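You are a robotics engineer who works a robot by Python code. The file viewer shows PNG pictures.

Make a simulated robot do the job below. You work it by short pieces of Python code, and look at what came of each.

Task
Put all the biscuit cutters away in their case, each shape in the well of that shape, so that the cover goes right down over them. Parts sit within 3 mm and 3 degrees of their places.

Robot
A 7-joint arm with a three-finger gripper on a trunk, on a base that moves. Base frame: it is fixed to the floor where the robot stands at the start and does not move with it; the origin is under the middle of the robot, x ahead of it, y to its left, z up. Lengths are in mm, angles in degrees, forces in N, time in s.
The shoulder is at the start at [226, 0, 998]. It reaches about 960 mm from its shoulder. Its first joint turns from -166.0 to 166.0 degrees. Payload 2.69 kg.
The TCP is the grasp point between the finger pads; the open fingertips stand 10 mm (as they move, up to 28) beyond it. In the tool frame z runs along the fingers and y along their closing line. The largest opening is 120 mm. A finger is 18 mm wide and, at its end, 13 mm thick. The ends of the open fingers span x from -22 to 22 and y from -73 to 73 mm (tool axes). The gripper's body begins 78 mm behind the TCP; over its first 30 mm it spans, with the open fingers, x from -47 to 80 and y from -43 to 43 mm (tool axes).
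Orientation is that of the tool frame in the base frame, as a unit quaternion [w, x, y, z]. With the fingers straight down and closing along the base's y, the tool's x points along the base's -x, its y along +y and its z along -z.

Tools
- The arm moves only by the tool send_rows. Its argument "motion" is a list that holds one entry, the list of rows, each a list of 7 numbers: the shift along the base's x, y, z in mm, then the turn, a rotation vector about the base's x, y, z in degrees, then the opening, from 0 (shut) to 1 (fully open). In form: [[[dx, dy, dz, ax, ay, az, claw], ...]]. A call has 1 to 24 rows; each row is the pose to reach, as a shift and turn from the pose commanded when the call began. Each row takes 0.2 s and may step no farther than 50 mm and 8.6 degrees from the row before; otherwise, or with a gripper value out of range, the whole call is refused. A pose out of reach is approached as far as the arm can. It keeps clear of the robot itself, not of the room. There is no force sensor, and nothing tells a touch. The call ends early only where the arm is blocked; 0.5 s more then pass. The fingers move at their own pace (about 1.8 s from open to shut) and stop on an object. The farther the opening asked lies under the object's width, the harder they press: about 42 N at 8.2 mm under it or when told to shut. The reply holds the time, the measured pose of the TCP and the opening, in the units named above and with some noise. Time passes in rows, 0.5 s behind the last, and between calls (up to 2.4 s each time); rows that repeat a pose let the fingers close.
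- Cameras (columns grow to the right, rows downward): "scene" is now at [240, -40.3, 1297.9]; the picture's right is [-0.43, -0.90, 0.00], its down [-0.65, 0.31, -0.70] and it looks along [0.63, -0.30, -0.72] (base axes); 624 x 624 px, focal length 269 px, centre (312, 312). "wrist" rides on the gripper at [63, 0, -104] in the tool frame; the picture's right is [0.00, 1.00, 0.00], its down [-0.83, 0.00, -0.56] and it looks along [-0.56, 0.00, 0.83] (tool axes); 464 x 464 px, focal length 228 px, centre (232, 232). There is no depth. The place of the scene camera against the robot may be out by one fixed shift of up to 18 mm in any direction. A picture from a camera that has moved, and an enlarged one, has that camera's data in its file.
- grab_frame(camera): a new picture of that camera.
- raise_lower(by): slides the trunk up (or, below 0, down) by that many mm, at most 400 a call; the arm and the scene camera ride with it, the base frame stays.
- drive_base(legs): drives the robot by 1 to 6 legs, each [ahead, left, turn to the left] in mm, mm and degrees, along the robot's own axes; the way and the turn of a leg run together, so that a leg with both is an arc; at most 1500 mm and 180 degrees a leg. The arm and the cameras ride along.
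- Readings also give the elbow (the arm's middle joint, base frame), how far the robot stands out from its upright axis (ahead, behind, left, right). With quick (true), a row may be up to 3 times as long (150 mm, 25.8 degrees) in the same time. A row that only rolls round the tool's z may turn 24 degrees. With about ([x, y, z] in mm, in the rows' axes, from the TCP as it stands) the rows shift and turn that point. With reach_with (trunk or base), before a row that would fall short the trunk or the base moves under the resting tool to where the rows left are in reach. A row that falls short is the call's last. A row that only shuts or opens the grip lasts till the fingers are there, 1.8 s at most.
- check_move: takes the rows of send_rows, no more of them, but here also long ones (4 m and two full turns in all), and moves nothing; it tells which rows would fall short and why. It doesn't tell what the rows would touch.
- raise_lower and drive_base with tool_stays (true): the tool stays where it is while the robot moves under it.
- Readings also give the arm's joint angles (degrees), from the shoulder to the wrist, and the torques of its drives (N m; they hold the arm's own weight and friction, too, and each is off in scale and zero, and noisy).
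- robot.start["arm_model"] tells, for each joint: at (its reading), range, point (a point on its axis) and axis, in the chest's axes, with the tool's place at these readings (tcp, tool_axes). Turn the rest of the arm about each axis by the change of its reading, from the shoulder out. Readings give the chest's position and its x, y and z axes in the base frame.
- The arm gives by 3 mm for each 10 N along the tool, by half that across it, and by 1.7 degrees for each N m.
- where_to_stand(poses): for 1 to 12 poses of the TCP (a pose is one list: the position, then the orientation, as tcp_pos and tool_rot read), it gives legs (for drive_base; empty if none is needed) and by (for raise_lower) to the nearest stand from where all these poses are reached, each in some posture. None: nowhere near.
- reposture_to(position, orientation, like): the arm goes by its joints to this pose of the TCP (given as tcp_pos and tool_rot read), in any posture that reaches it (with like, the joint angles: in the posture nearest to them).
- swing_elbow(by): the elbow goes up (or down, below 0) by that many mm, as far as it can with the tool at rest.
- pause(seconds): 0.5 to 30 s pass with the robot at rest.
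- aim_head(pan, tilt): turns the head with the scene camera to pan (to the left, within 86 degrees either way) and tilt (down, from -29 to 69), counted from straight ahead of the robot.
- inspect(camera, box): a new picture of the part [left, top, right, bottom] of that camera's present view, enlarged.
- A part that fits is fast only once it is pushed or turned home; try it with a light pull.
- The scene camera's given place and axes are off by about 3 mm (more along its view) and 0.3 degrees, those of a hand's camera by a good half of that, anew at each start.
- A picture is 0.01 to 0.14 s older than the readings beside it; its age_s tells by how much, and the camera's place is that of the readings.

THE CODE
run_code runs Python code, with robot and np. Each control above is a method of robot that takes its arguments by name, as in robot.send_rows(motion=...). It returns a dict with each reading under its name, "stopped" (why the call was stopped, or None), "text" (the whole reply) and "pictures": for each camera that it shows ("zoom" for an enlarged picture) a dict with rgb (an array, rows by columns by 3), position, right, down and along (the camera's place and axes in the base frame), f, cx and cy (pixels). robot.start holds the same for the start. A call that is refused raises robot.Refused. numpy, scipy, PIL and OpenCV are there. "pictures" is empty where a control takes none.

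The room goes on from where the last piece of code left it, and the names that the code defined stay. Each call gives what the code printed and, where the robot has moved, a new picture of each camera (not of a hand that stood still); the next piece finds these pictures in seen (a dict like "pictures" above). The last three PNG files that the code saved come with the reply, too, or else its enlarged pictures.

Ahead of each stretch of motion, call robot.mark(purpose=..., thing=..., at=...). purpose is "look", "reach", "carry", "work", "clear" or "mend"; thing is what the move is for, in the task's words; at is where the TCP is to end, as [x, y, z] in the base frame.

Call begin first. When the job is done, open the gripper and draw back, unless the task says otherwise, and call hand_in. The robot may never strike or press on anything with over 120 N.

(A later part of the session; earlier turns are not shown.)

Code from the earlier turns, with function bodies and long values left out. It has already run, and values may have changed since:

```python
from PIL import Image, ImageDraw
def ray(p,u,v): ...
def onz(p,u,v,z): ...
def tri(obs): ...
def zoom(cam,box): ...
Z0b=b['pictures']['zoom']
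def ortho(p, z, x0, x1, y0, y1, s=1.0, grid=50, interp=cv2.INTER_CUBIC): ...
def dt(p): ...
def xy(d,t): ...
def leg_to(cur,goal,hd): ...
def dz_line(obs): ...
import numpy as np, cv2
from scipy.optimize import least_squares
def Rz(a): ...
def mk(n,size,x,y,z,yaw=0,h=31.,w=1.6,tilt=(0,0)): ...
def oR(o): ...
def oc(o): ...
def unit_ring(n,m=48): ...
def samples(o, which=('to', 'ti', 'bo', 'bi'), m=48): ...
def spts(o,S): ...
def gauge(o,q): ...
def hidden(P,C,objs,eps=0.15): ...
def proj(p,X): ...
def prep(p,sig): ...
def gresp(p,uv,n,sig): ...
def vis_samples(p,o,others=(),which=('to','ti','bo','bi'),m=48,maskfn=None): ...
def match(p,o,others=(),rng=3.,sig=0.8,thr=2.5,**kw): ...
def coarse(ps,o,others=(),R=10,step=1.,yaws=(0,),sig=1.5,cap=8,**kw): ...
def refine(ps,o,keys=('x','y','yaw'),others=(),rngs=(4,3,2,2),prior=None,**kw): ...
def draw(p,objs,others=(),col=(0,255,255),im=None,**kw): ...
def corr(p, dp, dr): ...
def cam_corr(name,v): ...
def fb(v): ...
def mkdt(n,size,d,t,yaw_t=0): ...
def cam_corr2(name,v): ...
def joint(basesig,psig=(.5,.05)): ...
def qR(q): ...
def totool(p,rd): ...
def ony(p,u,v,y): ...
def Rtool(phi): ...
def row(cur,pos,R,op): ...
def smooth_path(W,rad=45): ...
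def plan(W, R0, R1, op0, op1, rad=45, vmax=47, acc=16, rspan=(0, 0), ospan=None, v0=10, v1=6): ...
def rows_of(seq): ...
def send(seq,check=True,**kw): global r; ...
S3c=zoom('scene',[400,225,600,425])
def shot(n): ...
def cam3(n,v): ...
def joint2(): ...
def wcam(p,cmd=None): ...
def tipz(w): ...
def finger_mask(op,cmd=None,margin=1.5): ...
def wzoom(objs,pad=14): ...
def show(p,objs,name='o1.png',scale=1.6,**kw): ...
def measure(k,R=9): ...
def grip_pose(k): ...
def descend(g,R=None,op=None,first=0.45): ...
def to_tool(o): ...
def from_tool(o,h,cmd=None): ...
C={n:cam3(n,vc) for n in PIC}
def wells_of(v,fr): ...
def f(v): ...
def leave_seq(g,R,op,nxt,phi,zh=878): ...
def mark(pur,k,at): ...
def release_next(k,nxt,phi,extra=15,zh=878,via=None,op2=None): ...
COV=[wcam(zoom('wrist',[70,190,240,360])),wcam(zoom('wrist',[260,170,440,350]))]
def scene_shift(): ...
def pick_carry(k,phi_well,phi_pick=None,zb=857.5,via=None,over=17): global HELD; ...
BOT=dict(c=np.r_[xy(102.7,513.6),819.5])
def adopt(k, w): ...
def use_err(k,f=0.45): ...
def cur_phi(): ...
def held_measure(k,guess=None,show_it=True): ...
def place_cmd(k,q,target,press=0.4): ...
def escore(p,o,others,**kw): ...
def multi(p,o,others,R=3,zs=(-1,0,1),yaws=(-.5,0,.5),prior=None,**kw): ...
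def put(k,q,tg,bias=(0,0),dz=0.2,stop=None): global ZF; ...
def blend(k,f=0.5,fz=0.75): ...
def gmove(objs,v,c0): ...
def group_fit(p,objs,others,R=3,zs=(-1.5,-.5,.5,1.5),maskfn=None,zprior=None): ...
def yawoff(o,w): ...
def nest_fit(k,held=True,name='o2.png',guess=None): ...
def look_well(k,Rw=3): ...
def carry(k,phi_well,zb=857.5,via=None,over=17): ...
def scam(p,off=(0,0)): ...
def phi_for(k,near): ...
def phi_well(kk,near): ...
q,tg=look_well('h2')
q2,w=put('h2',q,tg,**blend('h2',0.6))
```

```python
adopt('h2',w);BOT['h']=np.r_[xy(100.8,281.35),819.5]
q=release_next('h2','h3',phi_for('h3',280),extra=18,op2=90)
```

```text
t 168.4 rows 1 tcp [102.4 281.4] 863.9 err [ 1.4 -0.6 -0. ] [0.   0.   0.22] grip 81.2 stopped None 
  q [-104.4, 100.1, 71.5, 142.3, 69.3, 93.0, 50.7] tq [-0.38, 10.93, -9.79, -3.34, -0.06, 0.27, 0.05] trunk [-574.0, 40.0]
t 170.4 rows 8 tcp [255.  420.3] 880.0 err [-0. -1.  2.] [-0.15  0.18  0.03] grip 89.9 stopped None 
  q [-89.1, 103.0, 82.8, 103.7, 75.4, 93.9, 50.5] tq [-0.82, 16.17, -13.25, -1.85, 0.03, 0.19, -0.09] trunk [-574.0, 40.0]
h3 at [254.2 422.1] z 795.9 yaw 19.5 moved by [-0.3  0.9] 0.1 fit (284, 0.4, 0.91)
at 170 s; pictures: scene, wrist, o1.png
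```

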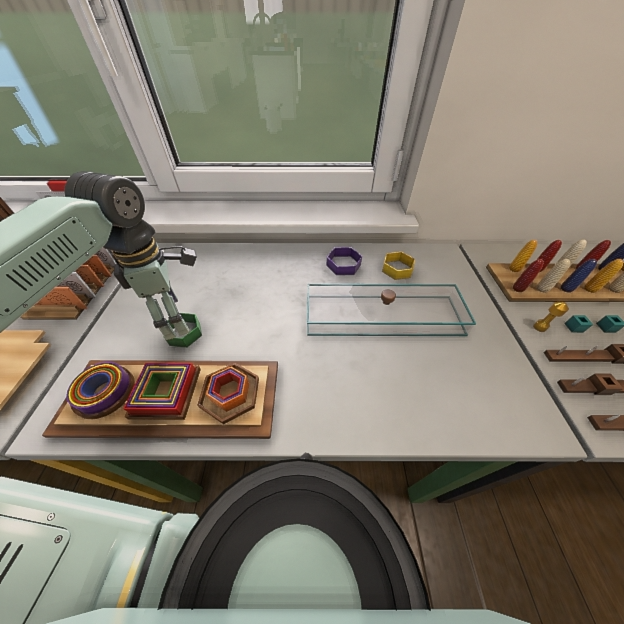

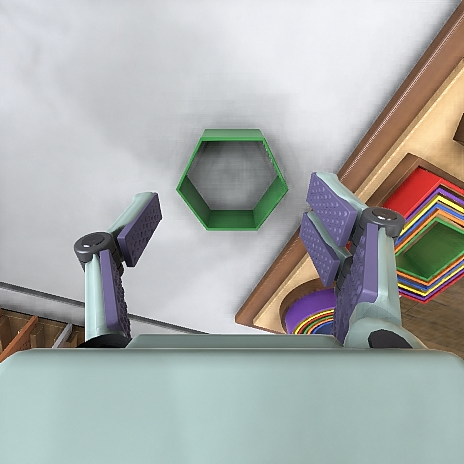

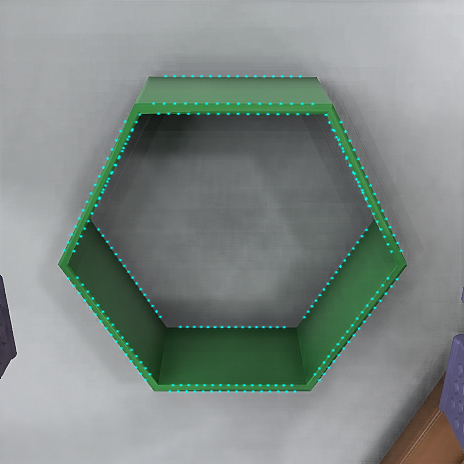

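```python
use_err('h3');pick_carry('h3',phi_well('h',270),phi_for('h3',cur_phi()),zb=860,over=15);q,tg=look_well('h3')
```

```text
t 172.7 rows 6 tcp [254.1 421.7] 838.1 err [-0.3  0.2 -0.8] [-0.07  0.09 -0.02] grip 71.3 stopped None 
  q [-89.4, 100.2, 86.5, 105.6, 79.2, 90.7, 49.9] tq [-0.56, 15.89, -12.94, -2.0, -0.05, 0.3, -0.01] trunk [-574.0, 40.0]
t 174.9 rows 9 tcp [101.9 281.7] 900.6 err [ 0.8 -0.6 -1. ] [0.05 0.15 0.2 ] grip 71.3 stopped None 
  q [-104.3, 102.3, 66.2, 139.6, 63.8, 95.5, 51.2] tq [-0.66, 10.4, -10.07, -3.71, 0.0, 0.23, -0.02] trunk [-574.0, 40.0]
held h3 in tool [-0.28, -0.17, 41.27] z 860.3 yaw -4.86 tilt 0.03 -0.51 (235, 0.23, 0.88)
well [ 99.87 280.52] 820.18 yaw -4.68 (741, 0.27, 0.91) | usual at set-down (array([100.8 , 281.35]), np.float64(819.5))
inner h2 off well [ 0.57 -0.8 ] yaw off -0.58 (expected [ 0.48 -0.65] ) (255, 0.46, 0.91)
held off target [0.97 1.83] yaw 0.02
at 175 s; pictures: scene, wrist, o1.png
```

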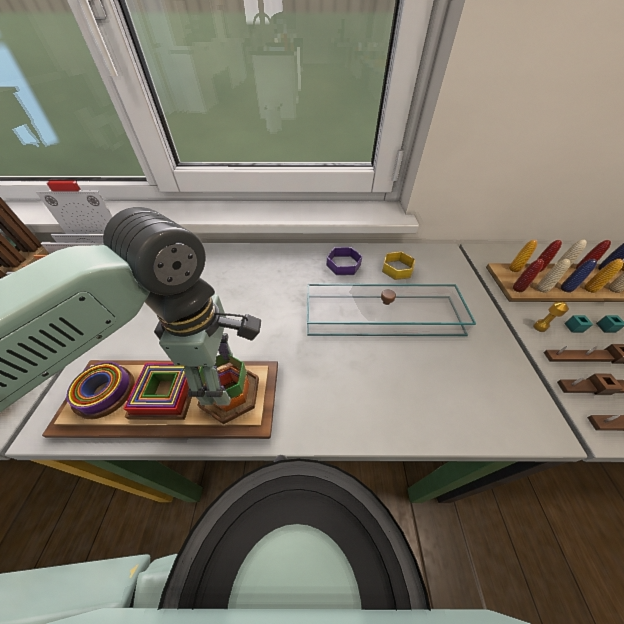

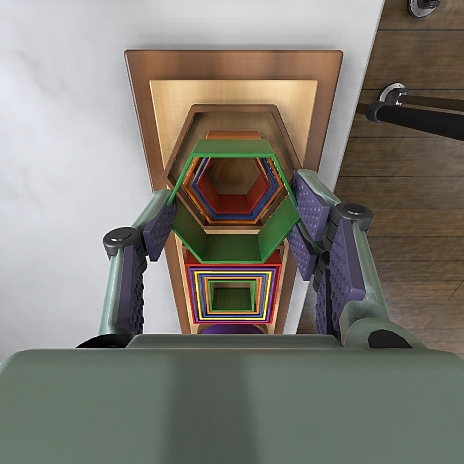

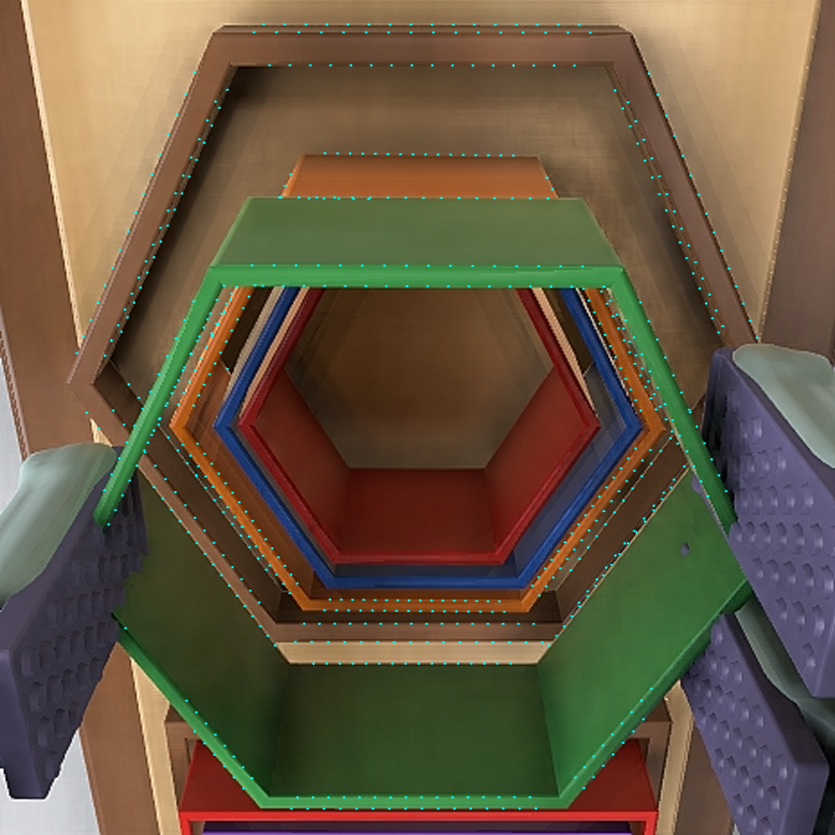

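```python
q2,w=put('h3',q,tg,**blend('h3',0.65))
```

```text
t 176.8 rows 7 tcp [102.1 281.1] 861.0 err [ 1.7 -0.4 -0.1] [0.1  0.05 0.22] grip 71.3 stopped None 
  q [-104.2, 99.8, 72.6, 142.5, 70.2, 92.6, 50.1] tq [-0.36, 10.5, -9.95, -3.31, -0.09, 0.35, 0.03] trunk [-574.0, 40.0]
well seen at [0.09 0.23] z 819.99 yaw -4.73 (763, 0.24, 0.98)
  h0 off well [ 0.34 -1.02] yaw -0.42 dz 0.0 tilt 0 0 (372, 0.27, 0.94)
  h1 off well [-0.96 -0.75] yaw -0.33 dz 0.0 tilt 0 0 (318, 0.2, 0.99)
  h2 off well [ 0.52 -0.75] yaw -0.73 dz 0.0 tilt 0 0 (291, 0.17, 0.96)
  h3 off well [ 0.7  -0.12] yaw -0.2 dz -0.0 tilt -0.15 -0.35 (279, 0.22, 0.99)
slip [ 0.15  0.02 -0.12] well now [ 99.96 280.75] 819.99
at 177 s; pictures: scene, wrist, o2.png
```

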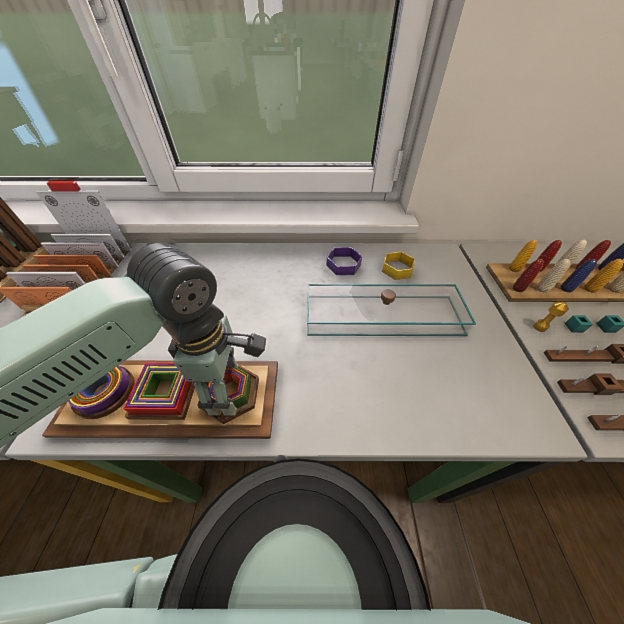

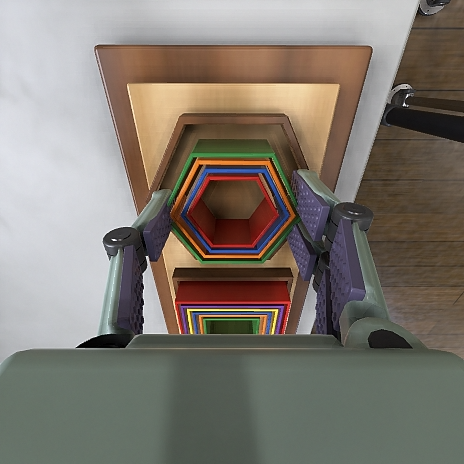

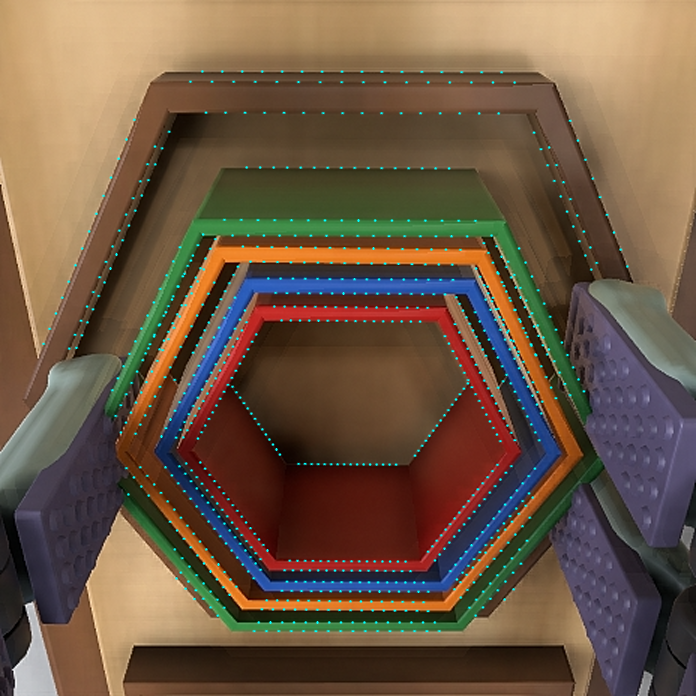

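```python
adopt('h3',w);BOT['h']=np.r_[xy(100.4,281.1),819.7]
K1=zoom('scene',[358,267,418,327]);K2=zoom('scene',[298,240,488,430])
def crop(p,box,s):
    im=cv2.resize(p['rgb'][box[1]:box[3],box[0]:box[2]],None,fx=s,fy=s,interpolation=cv2.INTER_CUBIC)
    return dict(p,rgb=im,f=p['f']*s,cx=(p['cx']-box[0])*s,cy=(p['cy']-box[1])*s)
K3=crop(Z0b,[205,140,285,220],7.8);K4=crop(S3c,[283,185,363,265],7.8)
Image.fromarray(np.hstack([K1['rgb'],K3['rgb']])).save('o1.png');Image.fromarray(K2['rgb']).resize((1248,1248),Image.BICUBIC).crop((0,200,1248,720)).save('o2.png')
Image.fromarray(np.vstack([np.hstack([COV[0]['rgb'],COV[1]['rgb'],COV[2]['rgb']]),np.hstack([COV[3]['rgb'],COV[4]['rgb'],COV[5]['rgb']])])).save('o3.png')
```

```text
at 177 s; pictures: o1.png, o2.png, o3.png
```

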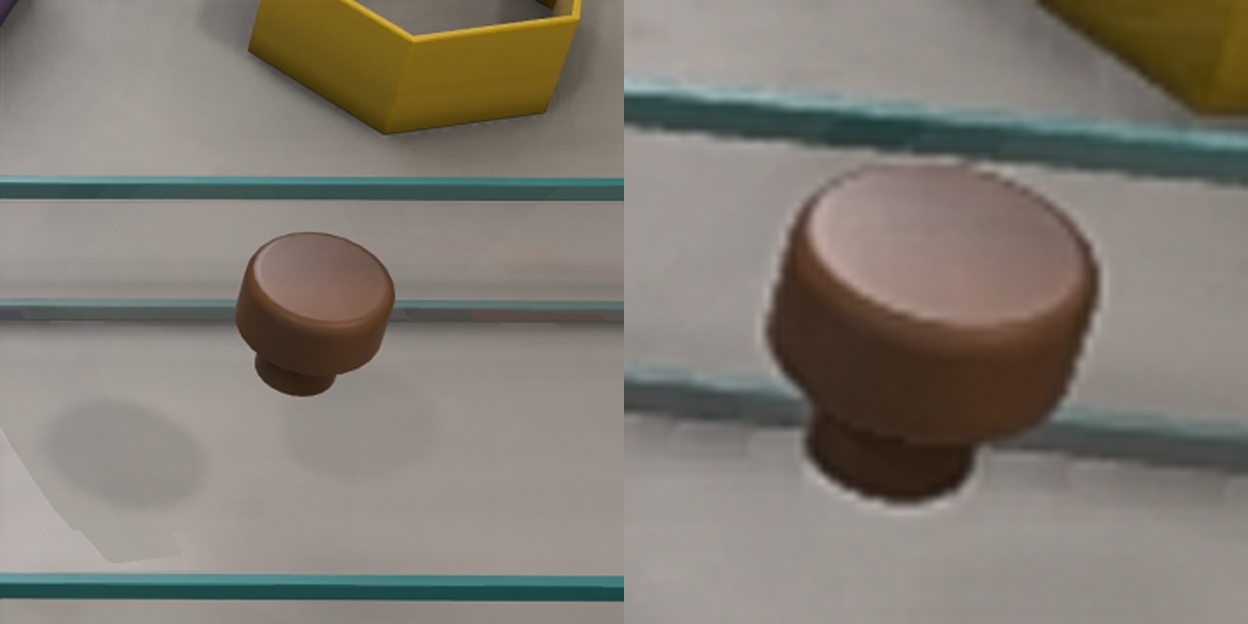

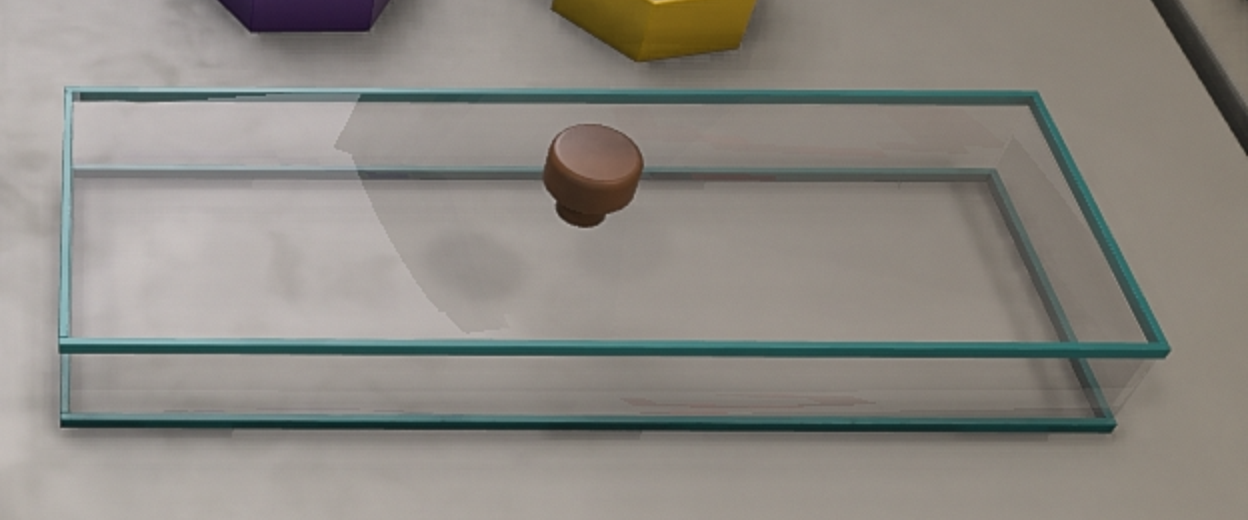

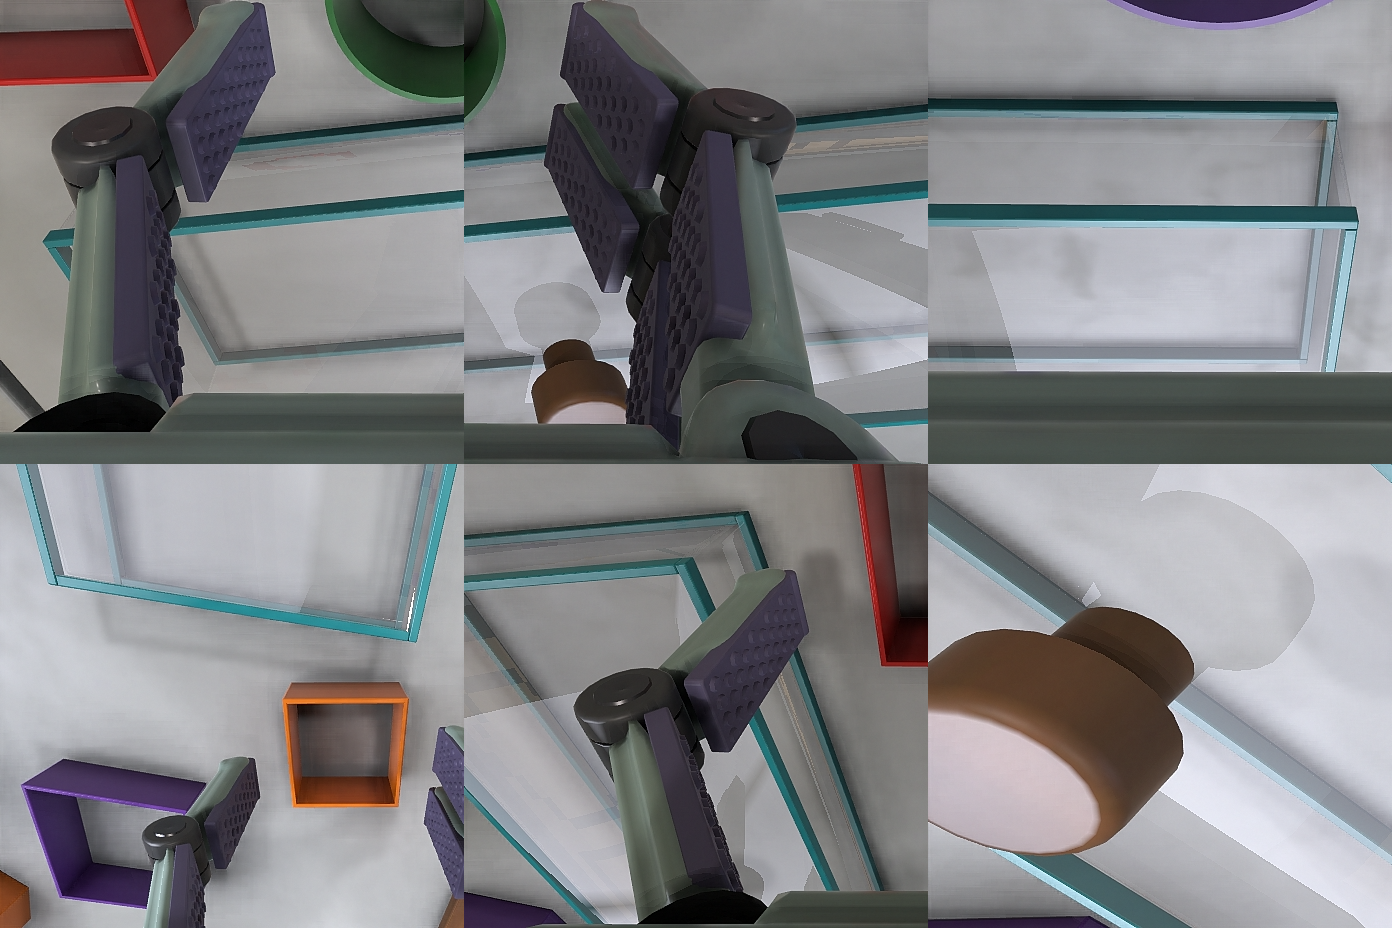

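```python
k2=scam(K2);k1=scam(K1);f2=lambda u,v:(u/2,(v+200)/2)
bnl=onz(k2,*f2(61,428),798);bnr=onz(k2,*f2(1114,432),798);print('bottom near corners',dt(bnl).round(1),dt(bnr).round(1))
def zof(p,u,v,P):
    o,d=ray(p,u,v);s=((P[:2]-o[:2])@d[:2])/(d[:2]@d[:2]);return (o+s*d)[2]
zt=[zof(k2,*f2(59,339),bnl),zof(k2,*f2(1169,350),bnr)];print('top z',zt);zt=np.mean(zt)
cs=[onz(k2,*f2(*a),zt) for a in[(59,339),(1169,349),(1036,92),(65,87)]];print([dt(c).round(1) for c in cs]);cc=np.mean(cs,0);print('centre',dt(cc).round(1))
print('knob top z',zof(k1,323,277,cc),'head bottom z',zof(k1,308,322,cc),'stem foot',dt(onz(k1,295,368,zt)).round(1))
X,e=tri([(k1,323,277),(dict(K3,position=C['Z0b']['position'],right=C['Z0b']['right'],down=C['Z0b']['down'],along=C['Z0b']['along']),948-624,245)]);print('knob top',dt(X).round(1),X[2].round(1),e)
print('head width',np.linalg.norm(onz(k1,241,290,X[2]-3)-onz(k1,395,290,X[2]-3)).round(1),'stem',np.linalg.norm(onz(k1,255,368,zt)-onz(k1,336,372,zt)).round(1))
```

```text
bottom near corners [252.8 142.1] [ 251.6 -224.3]
top z [np.float64(846.6684428724327), np.float64(842.2166679267823)]
[array([254.6, 142.2]), array([ 250.9, -222. ]), array([ 375.2, -222.4]), array([377.3, 141.6])]
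centre [314.5 -40.1]
knob top z 872.1938746952474 head bottom z 858.3479513670038 stem foot [313.8 -40.4]
knob top [302.2 -35.3] 883.4 [array([-3.3,  2.1]), array([ 7.3, -3.9])]
head width 32.3 stem 17.8
at 177 s; pictures: none, as the robot has not moved
```

```python
q=release_next('h3','h4',phi_for('h4',260),extra=19,op2=99,via=[np.r_[xy(395,35),903]])
```

```text
t 177.5 rows 1 tcp [102.  281.1] 861.0 err [ 1.6 -0.4 -0.1] [0.1  0.05 0.22] grip 90.4 stopped None 
  q [-104.2, 99.8, 72.6, 142.5, 70.2, 92.6, 50.1] tq [-0.44, 10.49, -9.55, -3.3, -0.01, 0.3, 0.01] trunk [-574.0, 40.0]
t 181.0 rows 15 tcp [ 485.8 -114.7] 876.0 err [ 0.4 -1.6 -2. ] [ 0.18 -0.18  0.13] grip 98.5 stopped None 
  q [-3.0, 103.3, 95.7, 49.5, 76.3, 94.4, 62.6] tq [-1.06, 24.39, -9.51, -1.85, 0.08, 0.27, 0.03] trunk [-574.0, 40.0]
h4 at [ 484.7 -111.9] z 799.0 yaw -23.2 moved by [0.2 1.7] 0.1 fit (274, 0.23, 0.97)
at 181 s; pictures: scene, wrist, o1.png
```

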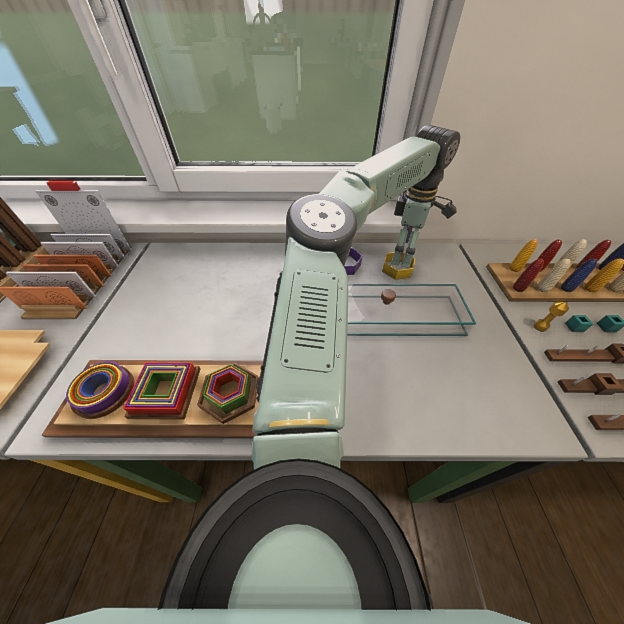

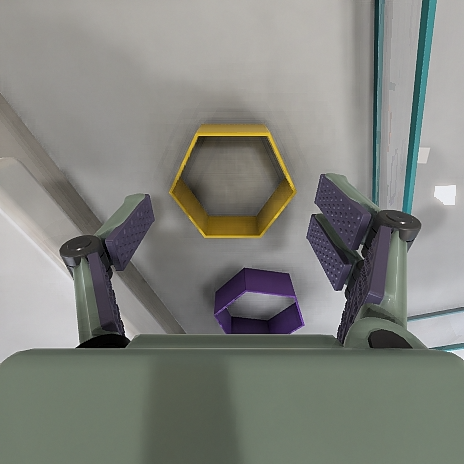

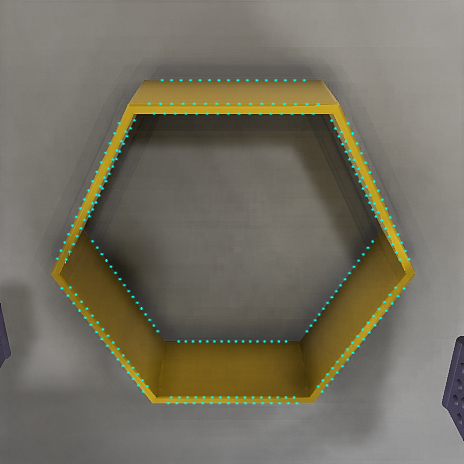

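```python
use_err('h4');GRIP=17;pick_carry('h4',phi_well('h',270),phi_for('h4',cur_phi()),zb=860,over=15,via=[(400,35)]);q,tg=look_well('h4')
```

```text
t 183.1 rows 6 tcp [ 486.2 -113. ] 840.8 err [ 0.4 -1.   1.3] [ 0.04 -0.11  0.02] grip 79.7 stopped None 
  q [-4.3, 100.8, 96.8, 52.3, 77.5, 91.3, 61.5] tq [-0.15, 23.64, -10.1, -2.33, -0.01, 0.31, -0.02] trunk [-574.0, 40.0]
t 186.8 rows 16 tcp [100.2 281.4] 900.7 err [-0.   0.3 -1.5] [ 0.05  0.15 -0.09] grip 79.7 stopped None 
  q [-103.7, 100.2, 65.6, 139.9, 64.5, 97.2, 50.3] tq [-0.06, 10.63, -9.86, -3.71, -0.09, 0.31, 0.0] trunk [-574.0, 40.0]
held h4 in tool [0.84, -0.02, 43.08] z 859.1 yaw -4.72 tilt -0.02 0.05 (252, 0.29, 0.91)
well [100.81 280.58] 820.52 yaw -4.48 (1047, 0.32, 0.95) | usual at set-down (array([100.4, 281.1]), np.float64(819.7))
inner h3 off well [0.56 0.  ] yaw off -0.15 (expected [ 0.7  -0.12] ) (279, 0.31, 0.96)
held off target [-0.58 -0.27] yaw -0.19
at 187 s; pictures: scene, wrist, o1.png
```

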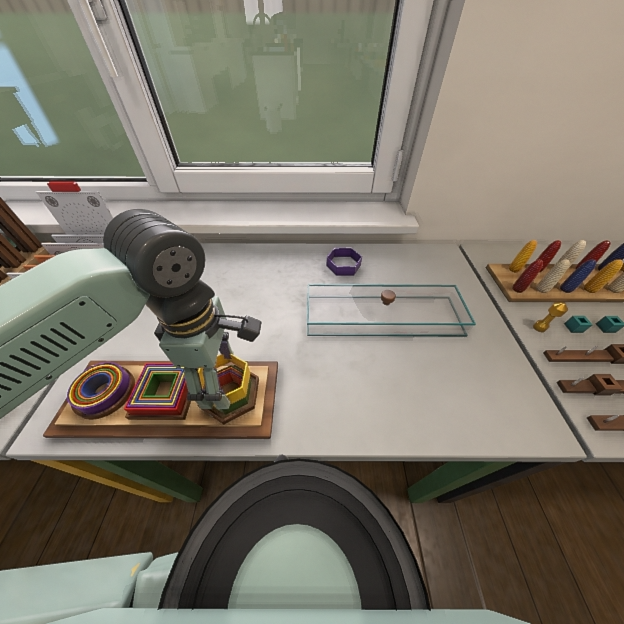

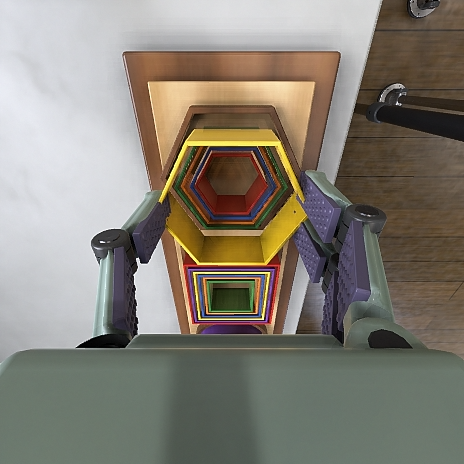

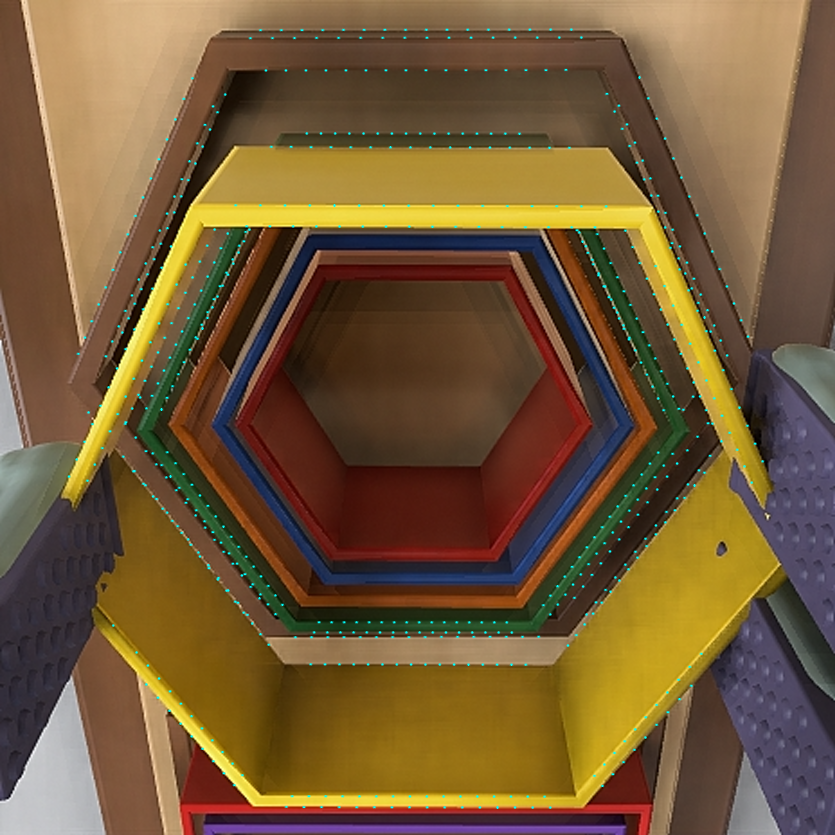

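```python
tg['yaw']=-4.65
q2,w=put('h4',q,tg,**blend('h4',0.7))
```

```text
t 188.6 rows 7 tcp [101.9 281.5] 863.8 err [ 0.8 -0.9  0.6] [ 0.    0.   -0.16] grip 79.7 stopped None 
  q [-103.8, 97.7, 71.8, 142.6, 70.8, 94.6, 49.6] tq [-0.83, 10.11, -9.33, -3.05, 0.04, 0.17, -0.01] trunk [-574.0, 40.0]
well seen at [-0.19  0.77] z 819.94 yaw -4.5 (1004, 0.24, 0.96)
  h0 off well [ 0.38 -1.  ] yaw -0.42 dz 0.0 tilt 0 0 (373, 0.32, 0.94)
  h1 off well [-0.94 -0.74] yaw -0.27 dz 0.0 tilt 0 0 (328, 0.2, 0.99)
  h2 off well [ 0.57 -0.74] yaw -0.63 dz 0.0 tilt 0 0 (330, 0.15, 0.98)
  h3 off well [ 0.49 -0.01] yaw -0.22 dz 0.0 tilt 0 0 (314, 0.22, 0.95)
  h4 off well [ 0.04 -0.29] yaw -0.32 dz -0.06 tilt 0.04 0.02 (303, 0.3, 0.97)
slip [-0.11  0.05  0.22] well now [100.62 281.35] 819.94
at 189 s; pictures: scene, wrist, o2.png
```

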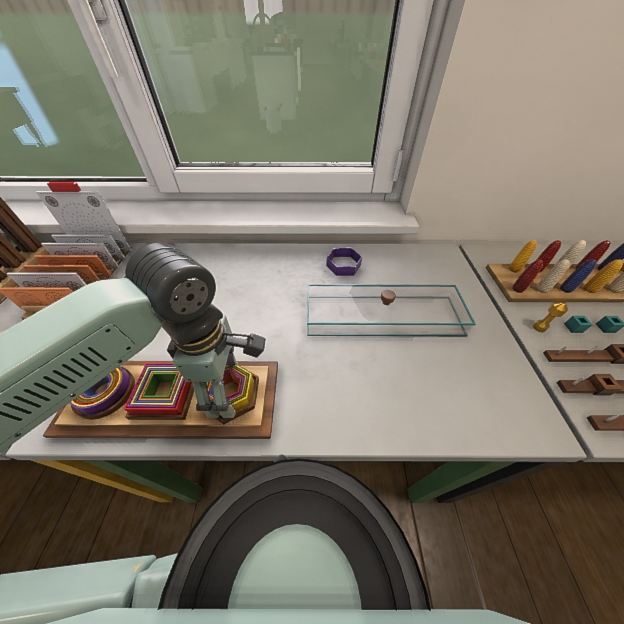

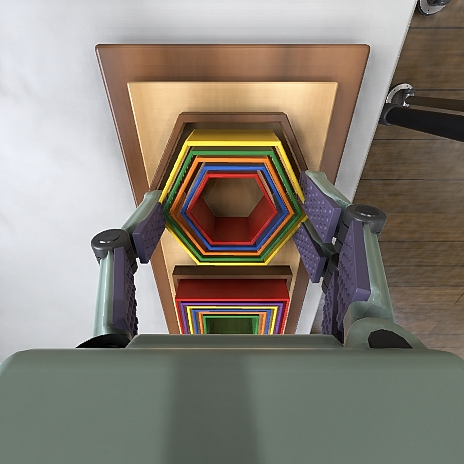

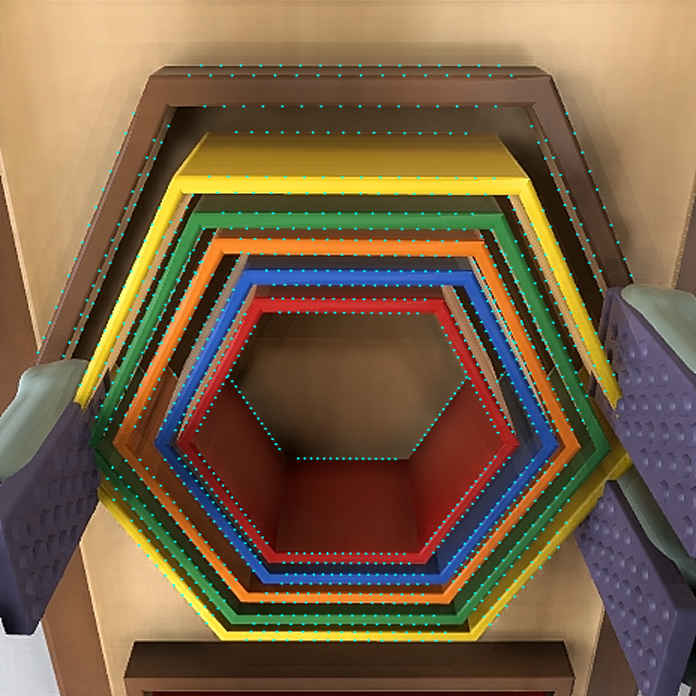

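```python
adopt('h4',w);BOT['h']=np.r_[xy(100.5,281.2),819.8]
q=release_next('h4','h5',phi_for('h5',245),extra=20,op2=107,zh=880)
```

```text
t 189.4 rows 1 tcp [101.9 281.6] 863.7 err [ 0.9 -0.8  0.5] [ 0.    0.   -0.16] grip 99.9 stopped None 
  q [-103.9, 97.7, 71.8, 142.6, 70.8, 94.6, 49.6] tq [-0.24, 10.15, -9.57, -3.2, -0.08, 0.3, 0.02] trunk [-574.0, 40.0]
t 192.5 rows 13 tcp [504.1  36.6] 881.5 err [ 0.  -1.3  1.5] [-0.03  0.11  0.36] grip 106.6 stopped None 
  q [-20.9, 102.6, 91.1, 58.6, 78.6, 95.7, 80.3] tq [-1.03, 22.61, -10.9, -2.03, 0.12, 0.26, -0.04] trunk [-574.0, 40.0]
h5 at [505.3  39.9] z 796.1 yaw -33.5 moved by [1.9 2.3] -0.5 fit (284, 0.31, 0.97)
at 192 s; pictures: scene, wrist, o1.png
```

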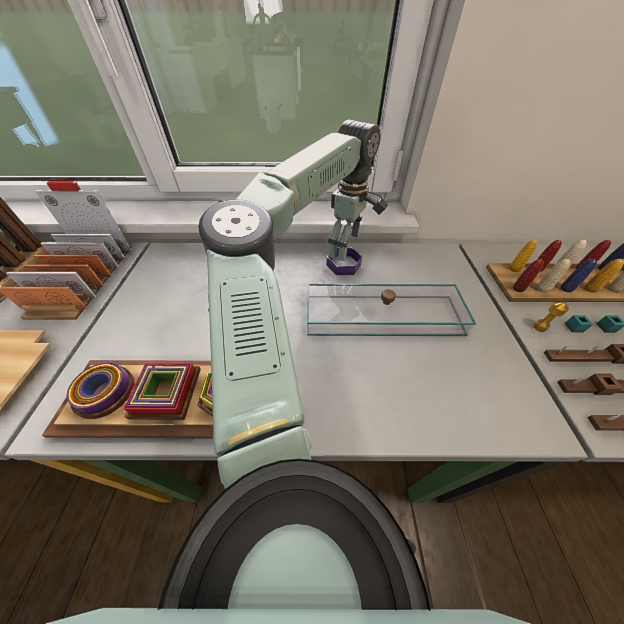

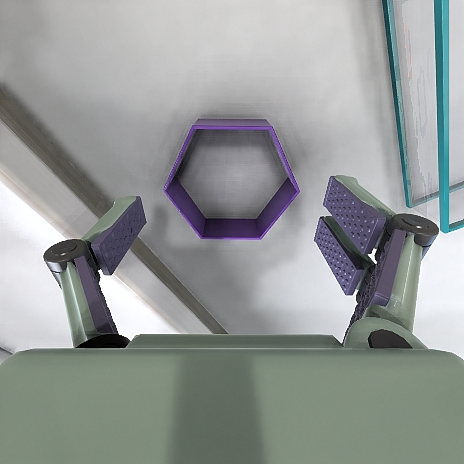

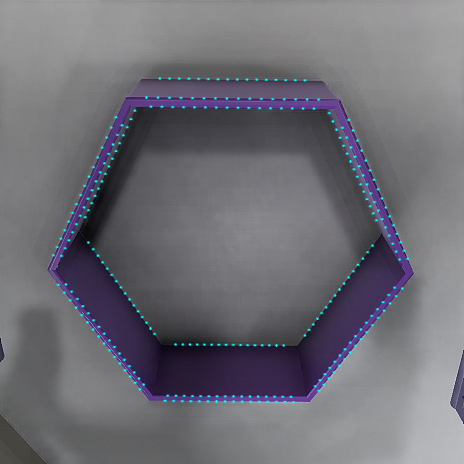

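```python
use_err('h5');GRIP=17.7;pick_carry('h5',phi_well('h',270),phi_for('h5',cur_phi()),zb=860,over=15);GRIP=16.5;q,tg=look_well('h5')
```

```text
t 194.8 rows 7 tcp [506.6  39.2] 837.9 err [ 0.7 -0.7  0.9] [0.11 0.03 0.36] grip 88.0 stopped None 
  q [-21.9, 99.3, 92.8, 60.6, 80.5, 92.2, 80.3] tq [-0.28, 23.0, -11.48, -1.49, -0.05, 0.35, -0.02] trunk [-574.0, 40.0]
t 198.3 rows 15 tcp [101.4 282.2] 900.2 err [0.5 0.2 0.5] [ 0.1   0.05 -0.22] grip 88.0 stopped None 
  q [-103.7, 100.6, 65.7, 139.8, 64.4, 97.1, 50.4] tq [-0.57, 10.13, -9.73, -3.6, 0.04, 0.35, 0.02] trunk [-574.0, 40.0]
held h5 in tool [1.71, 0.01, 40.27] z 859.4 yaw -4.53 tilt -0.06 -0.19 (257, 0.31, 0.92)
well [101.07 280.49] 819.89 yaw -4.36 (1171, 0.29, 0.95) | usual at set-down (array([100.5, 281.2]), np.float64(819.8))
inner h4 off well [ 0.12 -0.31] yaw off -0.19 (expected [ 0.04 -0.29] ) (300, 0.3, 0.99)
held off target [-0.04 -0.38] yaw -0.12
at 198 s; pictures: scene, wrist, o1.png
```

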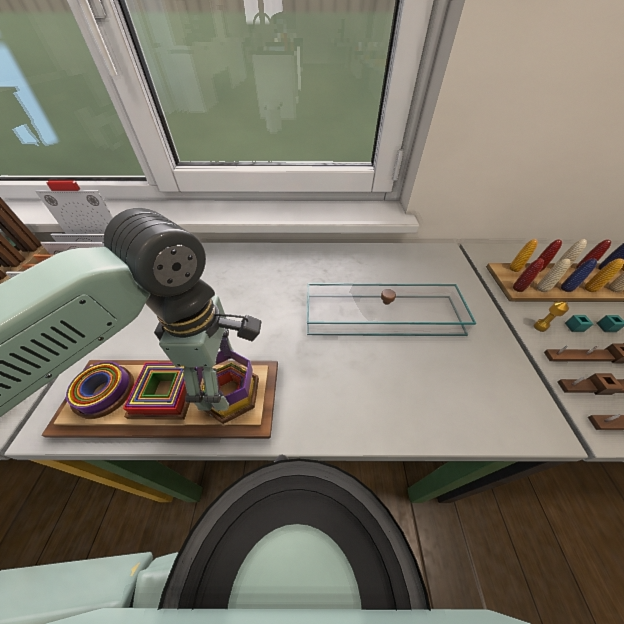

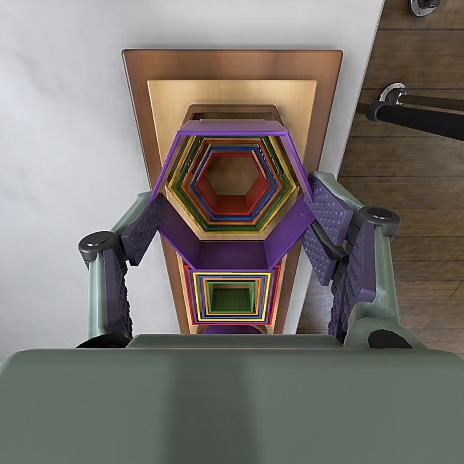

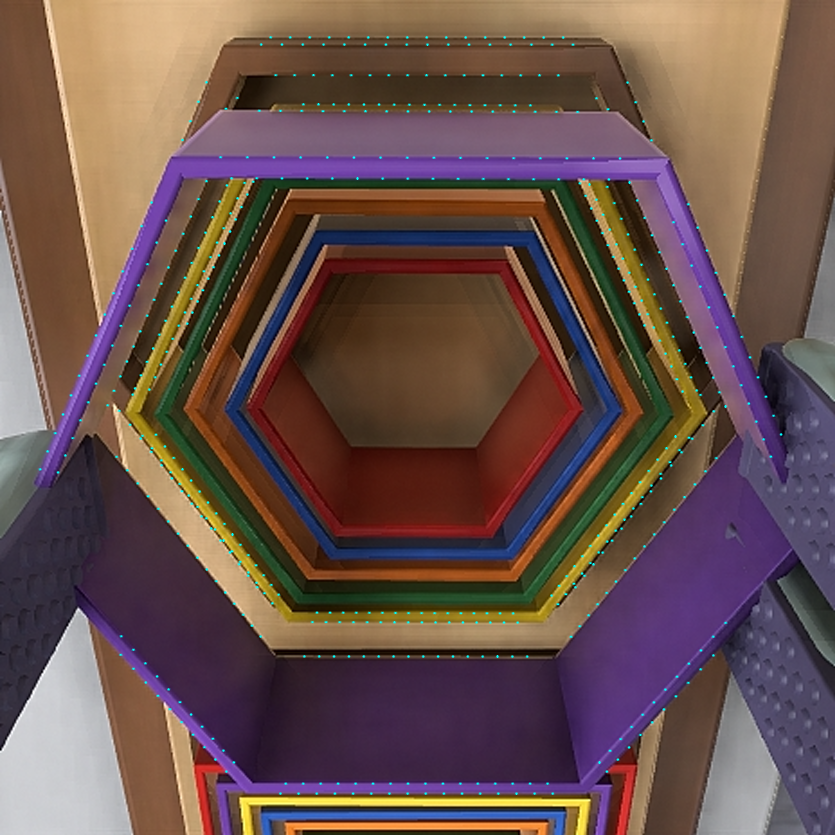

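```python
tg['yaw']=-4.5
q2,w=put('h5',q,tg,**blend('h5',0.75))
```

```text
t 200.0 rows 7 tcp [101.8 282.9] 860.9 err [ 1.  -0.4  0.6] [ 0.15 -0.05 -0.25] grip 88.0 stopped None 
  q [-104.0, 98.0, 72.0, 142.3, 70.8, 94.5, 49.9] tq [-0.48, 10.15, -9.58, -2.7, 0.08, 0.26, -0.09] trunk [-574.0, 40.0]
well seen at [-0.83 -0.17] z 819.63 yaw -4.41 (1179, 0.2, 0.99)
  h0 off well [ 0.38 -1.  ] yaw -0.42 dz 0.0 tilt 0 0 (373, 0.27, 0.95)
  h1 off well [-0.94 -0.73] yaw -0.27 dz 0.0 tilt 0 0 (328, 0.23, 0.98)
  h2 off well [ 0.56 -0.74] yaw -0.61 dz 0.0 tilt 0 0 (310, 0.17, 0.98)
  h3 off well [ 0.5  -0.01] yaw -0.1 dz 0.0 tilt 0 0 (325, 0.18, 0.97)
  h4 off well [ 0.12 -0.3 ] yaw -0.24 dz 0.0 tilt 0 0 (319, 0.23, 0.98)
  h5 off well [0.5 0.6] yaw -0.1 dz 0.31 tilt -0.12 -0.21 (264, 0.32, 0.98)
slip [ 0.02 -0.07  0.09] well now [100.24 280.32] 819.63
at 200 s; pictures: scene, wrist, o2.png
```

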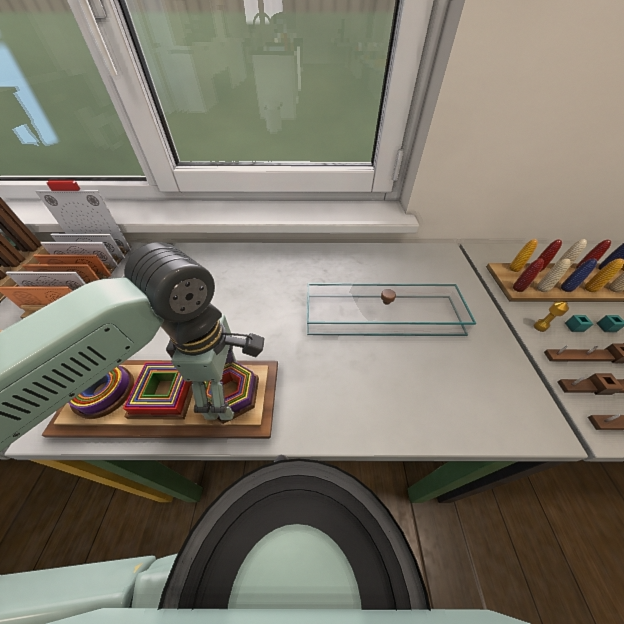

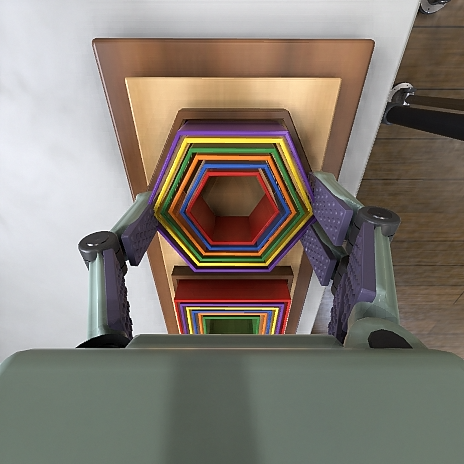

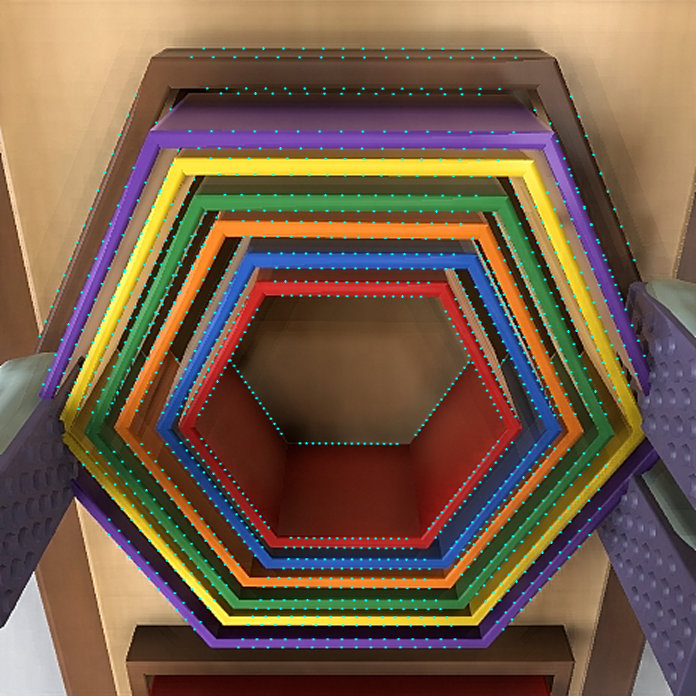

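```python
adopt('h5',w)
def teal(p):
    a=p['rgb'].astype(np.float32);t=np.clip(((a[...,1]+a[...,2])/2-a[...,0])/(a.mean(2)+25)*330+10,0,120)
    t=t*(np.abs(a[...,1]-a[...,2])<0.22*(a[...,1]+a[...,2])/2+6)
    return dict(p,rgb=np.repeat(t[...,None],3,2))
def cover_pts(p,c,m=24):
    # silhouette samples of the two frames; rows: side, s, top, corner(i,j)
    rows=[]
    for top in(0,1):
        for side in range(4):
            for s in np.linspace(-.93,.93,m*(3 if side<2 else 1)):
                for i in(0,1):
                    for j in(0,1): rows.append((side,s,top,i,j))
    S=np.array(rows);P=cov_xyz(c,S);uv=proj(p,P);S2=S.copy();S2[:,1]+=.002;t=proj(p,cov_xyz(c,S2))-uv;t/=np.linalg.norm(t,axis=1)[:,None];n=np.c_[-t[:,1],t[:,0]]
    n4=n.reshape(-1,4,2).mean(1);d=((uv.reshape(-1,4,2)-uv.reshape(-1,4,2).mean(1)[:,None])*n4[:,None]).sum(2);k=np.arange(len(d))*4
    idx=np.r_[k+d.argmin(1),k+d.argmax(1)];H,W=p['rgb'].shape[:2];uv=uv[idx]
    ok=(uv[:,0]>4)&(uv[:,0]<W-4)&(uv[:,1]>4)&(uv[:,1]<H-4)&((P[idx]-p['position'])@p['along']>10)
    return S[idx][ok],uv[ok],n[idx][ok]
def cov_xyz(c,S):
    side,s,top,i,j=S.T;a=c['Wd']/2-i*c['bw'];b=c['L']/2-i*c['bw'];z=np.where(top>0,c['H']-j*c['bh'],j*c['bh'])
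    x=np.where(side==0,a,np.where(side==1,-a,s*c['Wd']/2));y=np.where(side==2,b,np.where(side==3,-b,s*c['L']/2))
    return np.c_[x,y,z]@oR(c).T+oc(c)
def search(p,uv,n,rng,thr=3,sig=.9):
    s=np.arange(-rng,rng+.01,.25);g=gresp(p,uv[:,None,:]+s[None,:,None]*n[:,None,:],n[:,None,:],sig)
    pk=np.zeros_like(g,bool);pk[:,1:-1]=(g[:,1:-1]>=g[:,:-2])&(g[:,1:-1]>g[:,2:])&(g[:,1:-1]>thr)
    sc=np.where(pk,g*np.exp(-.5*(s/(0.7*rng))**2),0);i=sc.argmax(1);return sc.max(1)>0,uv+s[i][:,None]*n
def cover_fit(ps,c,keys,rngs=(4,3,2,2),maskfn=None,R=0,prior={}):
    c=dict(c);ts=[teal(p) for p in ps]
    def vis(p,c):
        S,uv,n=cover_pts(p,c)
        if maskfn is not None: ok=~maskfn(p,cov_xyz(c,S),uv);S,uv,n=S[ok],uv[ok],n[ok]
        return S,uv,n
    if R:
        g=np.arange(-R,R+.01,.5);D=np.array([(a,b,0) for a in g for b in g]);best=(-1,)
        for dy in(-.8,-.4,0,.4,.8):
          for dz in((-2,0,2) if 'z' in keys else (0,)):
            q=dict(c,yaw=c['yaw']+dy,z=c['z']+dz);sc=0;cnt=0
            for p in ts:
                S,uv,n=vis(p,q);U=proj(p,(cov_xyz(q,S)[None]+D[:,None]).reshape(-1,3)).reshape(len(D),-1,2);sc=sc+np.minimum(gresp(p,U,n[None],1.5),20).sum(1);cnt+=len(S)
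            i=sc.argmax()
            if sc[i]/cnt>best[0]: best=(sc[i]/cnt,dict(q,x=q['x']+D[i,0],y=q['y']+D[i,1]))
        c=best[1]
    for rg in rngs:
        M=[]
        for p in ts:
            S,uv,n=vis(p,c);ok,u2=search(p,uv,n,rg,thr=8);M.append((p,S[ok],u2[ok],n[ok]))
        def f(v):
            q=dict(c,**dict(zip(keys,v)));return np.concatenate([((proj(p,cov_xyz(q,S))-uv)*n).sum(1) for p,S,uv,n in M]+[[(q[k]-m)/s for k,(m,s) in prior.items()]])
        rr=least_squares(f,[c[k] for k in keys],loss='soft_l1',f_scale=.5);c.update(zip(keys,map(float,rr.x)))
    e=np.abs(rr.fun);c['q']=(len(e),round(float(np.median(e)),2),round(float((e<1).mean()),2));return c
def cover_draw(p,c,scale=1.5,maskfn=None):
    q=dict(p,rgb=cv2.resize(p['rgb'],None,fx=scale,fy=scale,interpolation=cv2.INTER_CUBIC),f=p['f']*scale,cx=p['cx']*scale,cy=p['cy']*scale)
    S,uv,n=cover_pts(q,c);im=q['rgb'].copy()
    if maskfn is not None: uv=uv[~maskfn(q,cov_xyz(c,S),uv)]
    for u,v in uv: cv2.circle(im,(int((u-.5)*16),int((v-.5)*16)),14,(255,0,0),-1,cv2.LINE_AA,4)
    return q,im
def pr(n,c): print(n,dt(oc(c)).round(2),{k:round(c[k],2) for k in('z','yaw','tx','ty','L','Wd','H','bw','bh')},c.get('q'))
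COVER=dict(x=xy(314.5,-40.1)[0],y=xy(314.5,-40.1)[1],z=798,yaw=-34.6,tx=0,ty=0,L=365.5,Wd=124,H=46.5,bw=3,bh=3.5)
KL=scam(zoom('scene',[298,265,398,365]));KR=scam(zoom('scene',[385,265,485,365]))
COVER=cover_fit([KL,KR],COVER,('x','y','yaw','L','Wd','H','bw','bh'),R=3,rngs=(6,5,4,3,2,2));pr('scene',COVER)
Image.fromarray(np.hstack([cover_draw(KL,COVER,1.1)[1],cover_draw(KR,COVER,1.1)[1]])).save('o1.png')
ims=[]
for i in(2,3,4):
    c=cover_fit([COV[i]],COVER,('x','y','yaw','z','H','bw','bh')+(('Wd',) if i==3 else ()),R=4,prior=dict(z=(797.3,.5)));pr('w%d'%i,c);ims.append(cover_draw(COV[i],c,1)[1])
Image.fromarray(np.hstack(ims)).save('o2.png')
```

```text
scene [314.88 -40.87] {'z': 798, 'yaw': -34.56, 'tx': 0, 'ty': 0, 'L': 366.33, 'Wd': 126.0, 'H': 45.43, 'bw': 3.42, 'bh': 4.3} (716, 0.25, 0.97)
w2 [313.64 -43.82] {'z': 795.44, 'yaw': -34.83, 'tx': 0, 'ty': 0, 'L': 366.33, 'Wd': 126.0, 'H': 46.81, 'bw': 2.59, 'bh': 5.4} (195, 0.25, 0.93)
w3 [313.42 -40.88] {'z': 797.3, 'yaw': -34.16, 'tx': 0, 'ty': 0, 'L': 366.33, 'Wd': 124.12, 'H': 45.59, 'bw': 3.01, 'bh': 4.84} (131, 0.25, 0.87)
w4 [313.19 -43.4 ] {'z': 796.39, 'yaw': -34.87, 'tx': 0, 'ty': 0, 'L': 366.33, 'Wd': 126.0, 'H': 45.75, 'bw': 3.16, 'bh': 4.76} (290, 0.25, 0.96)
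at 200 s; pictures: o1.png, o2.png
```

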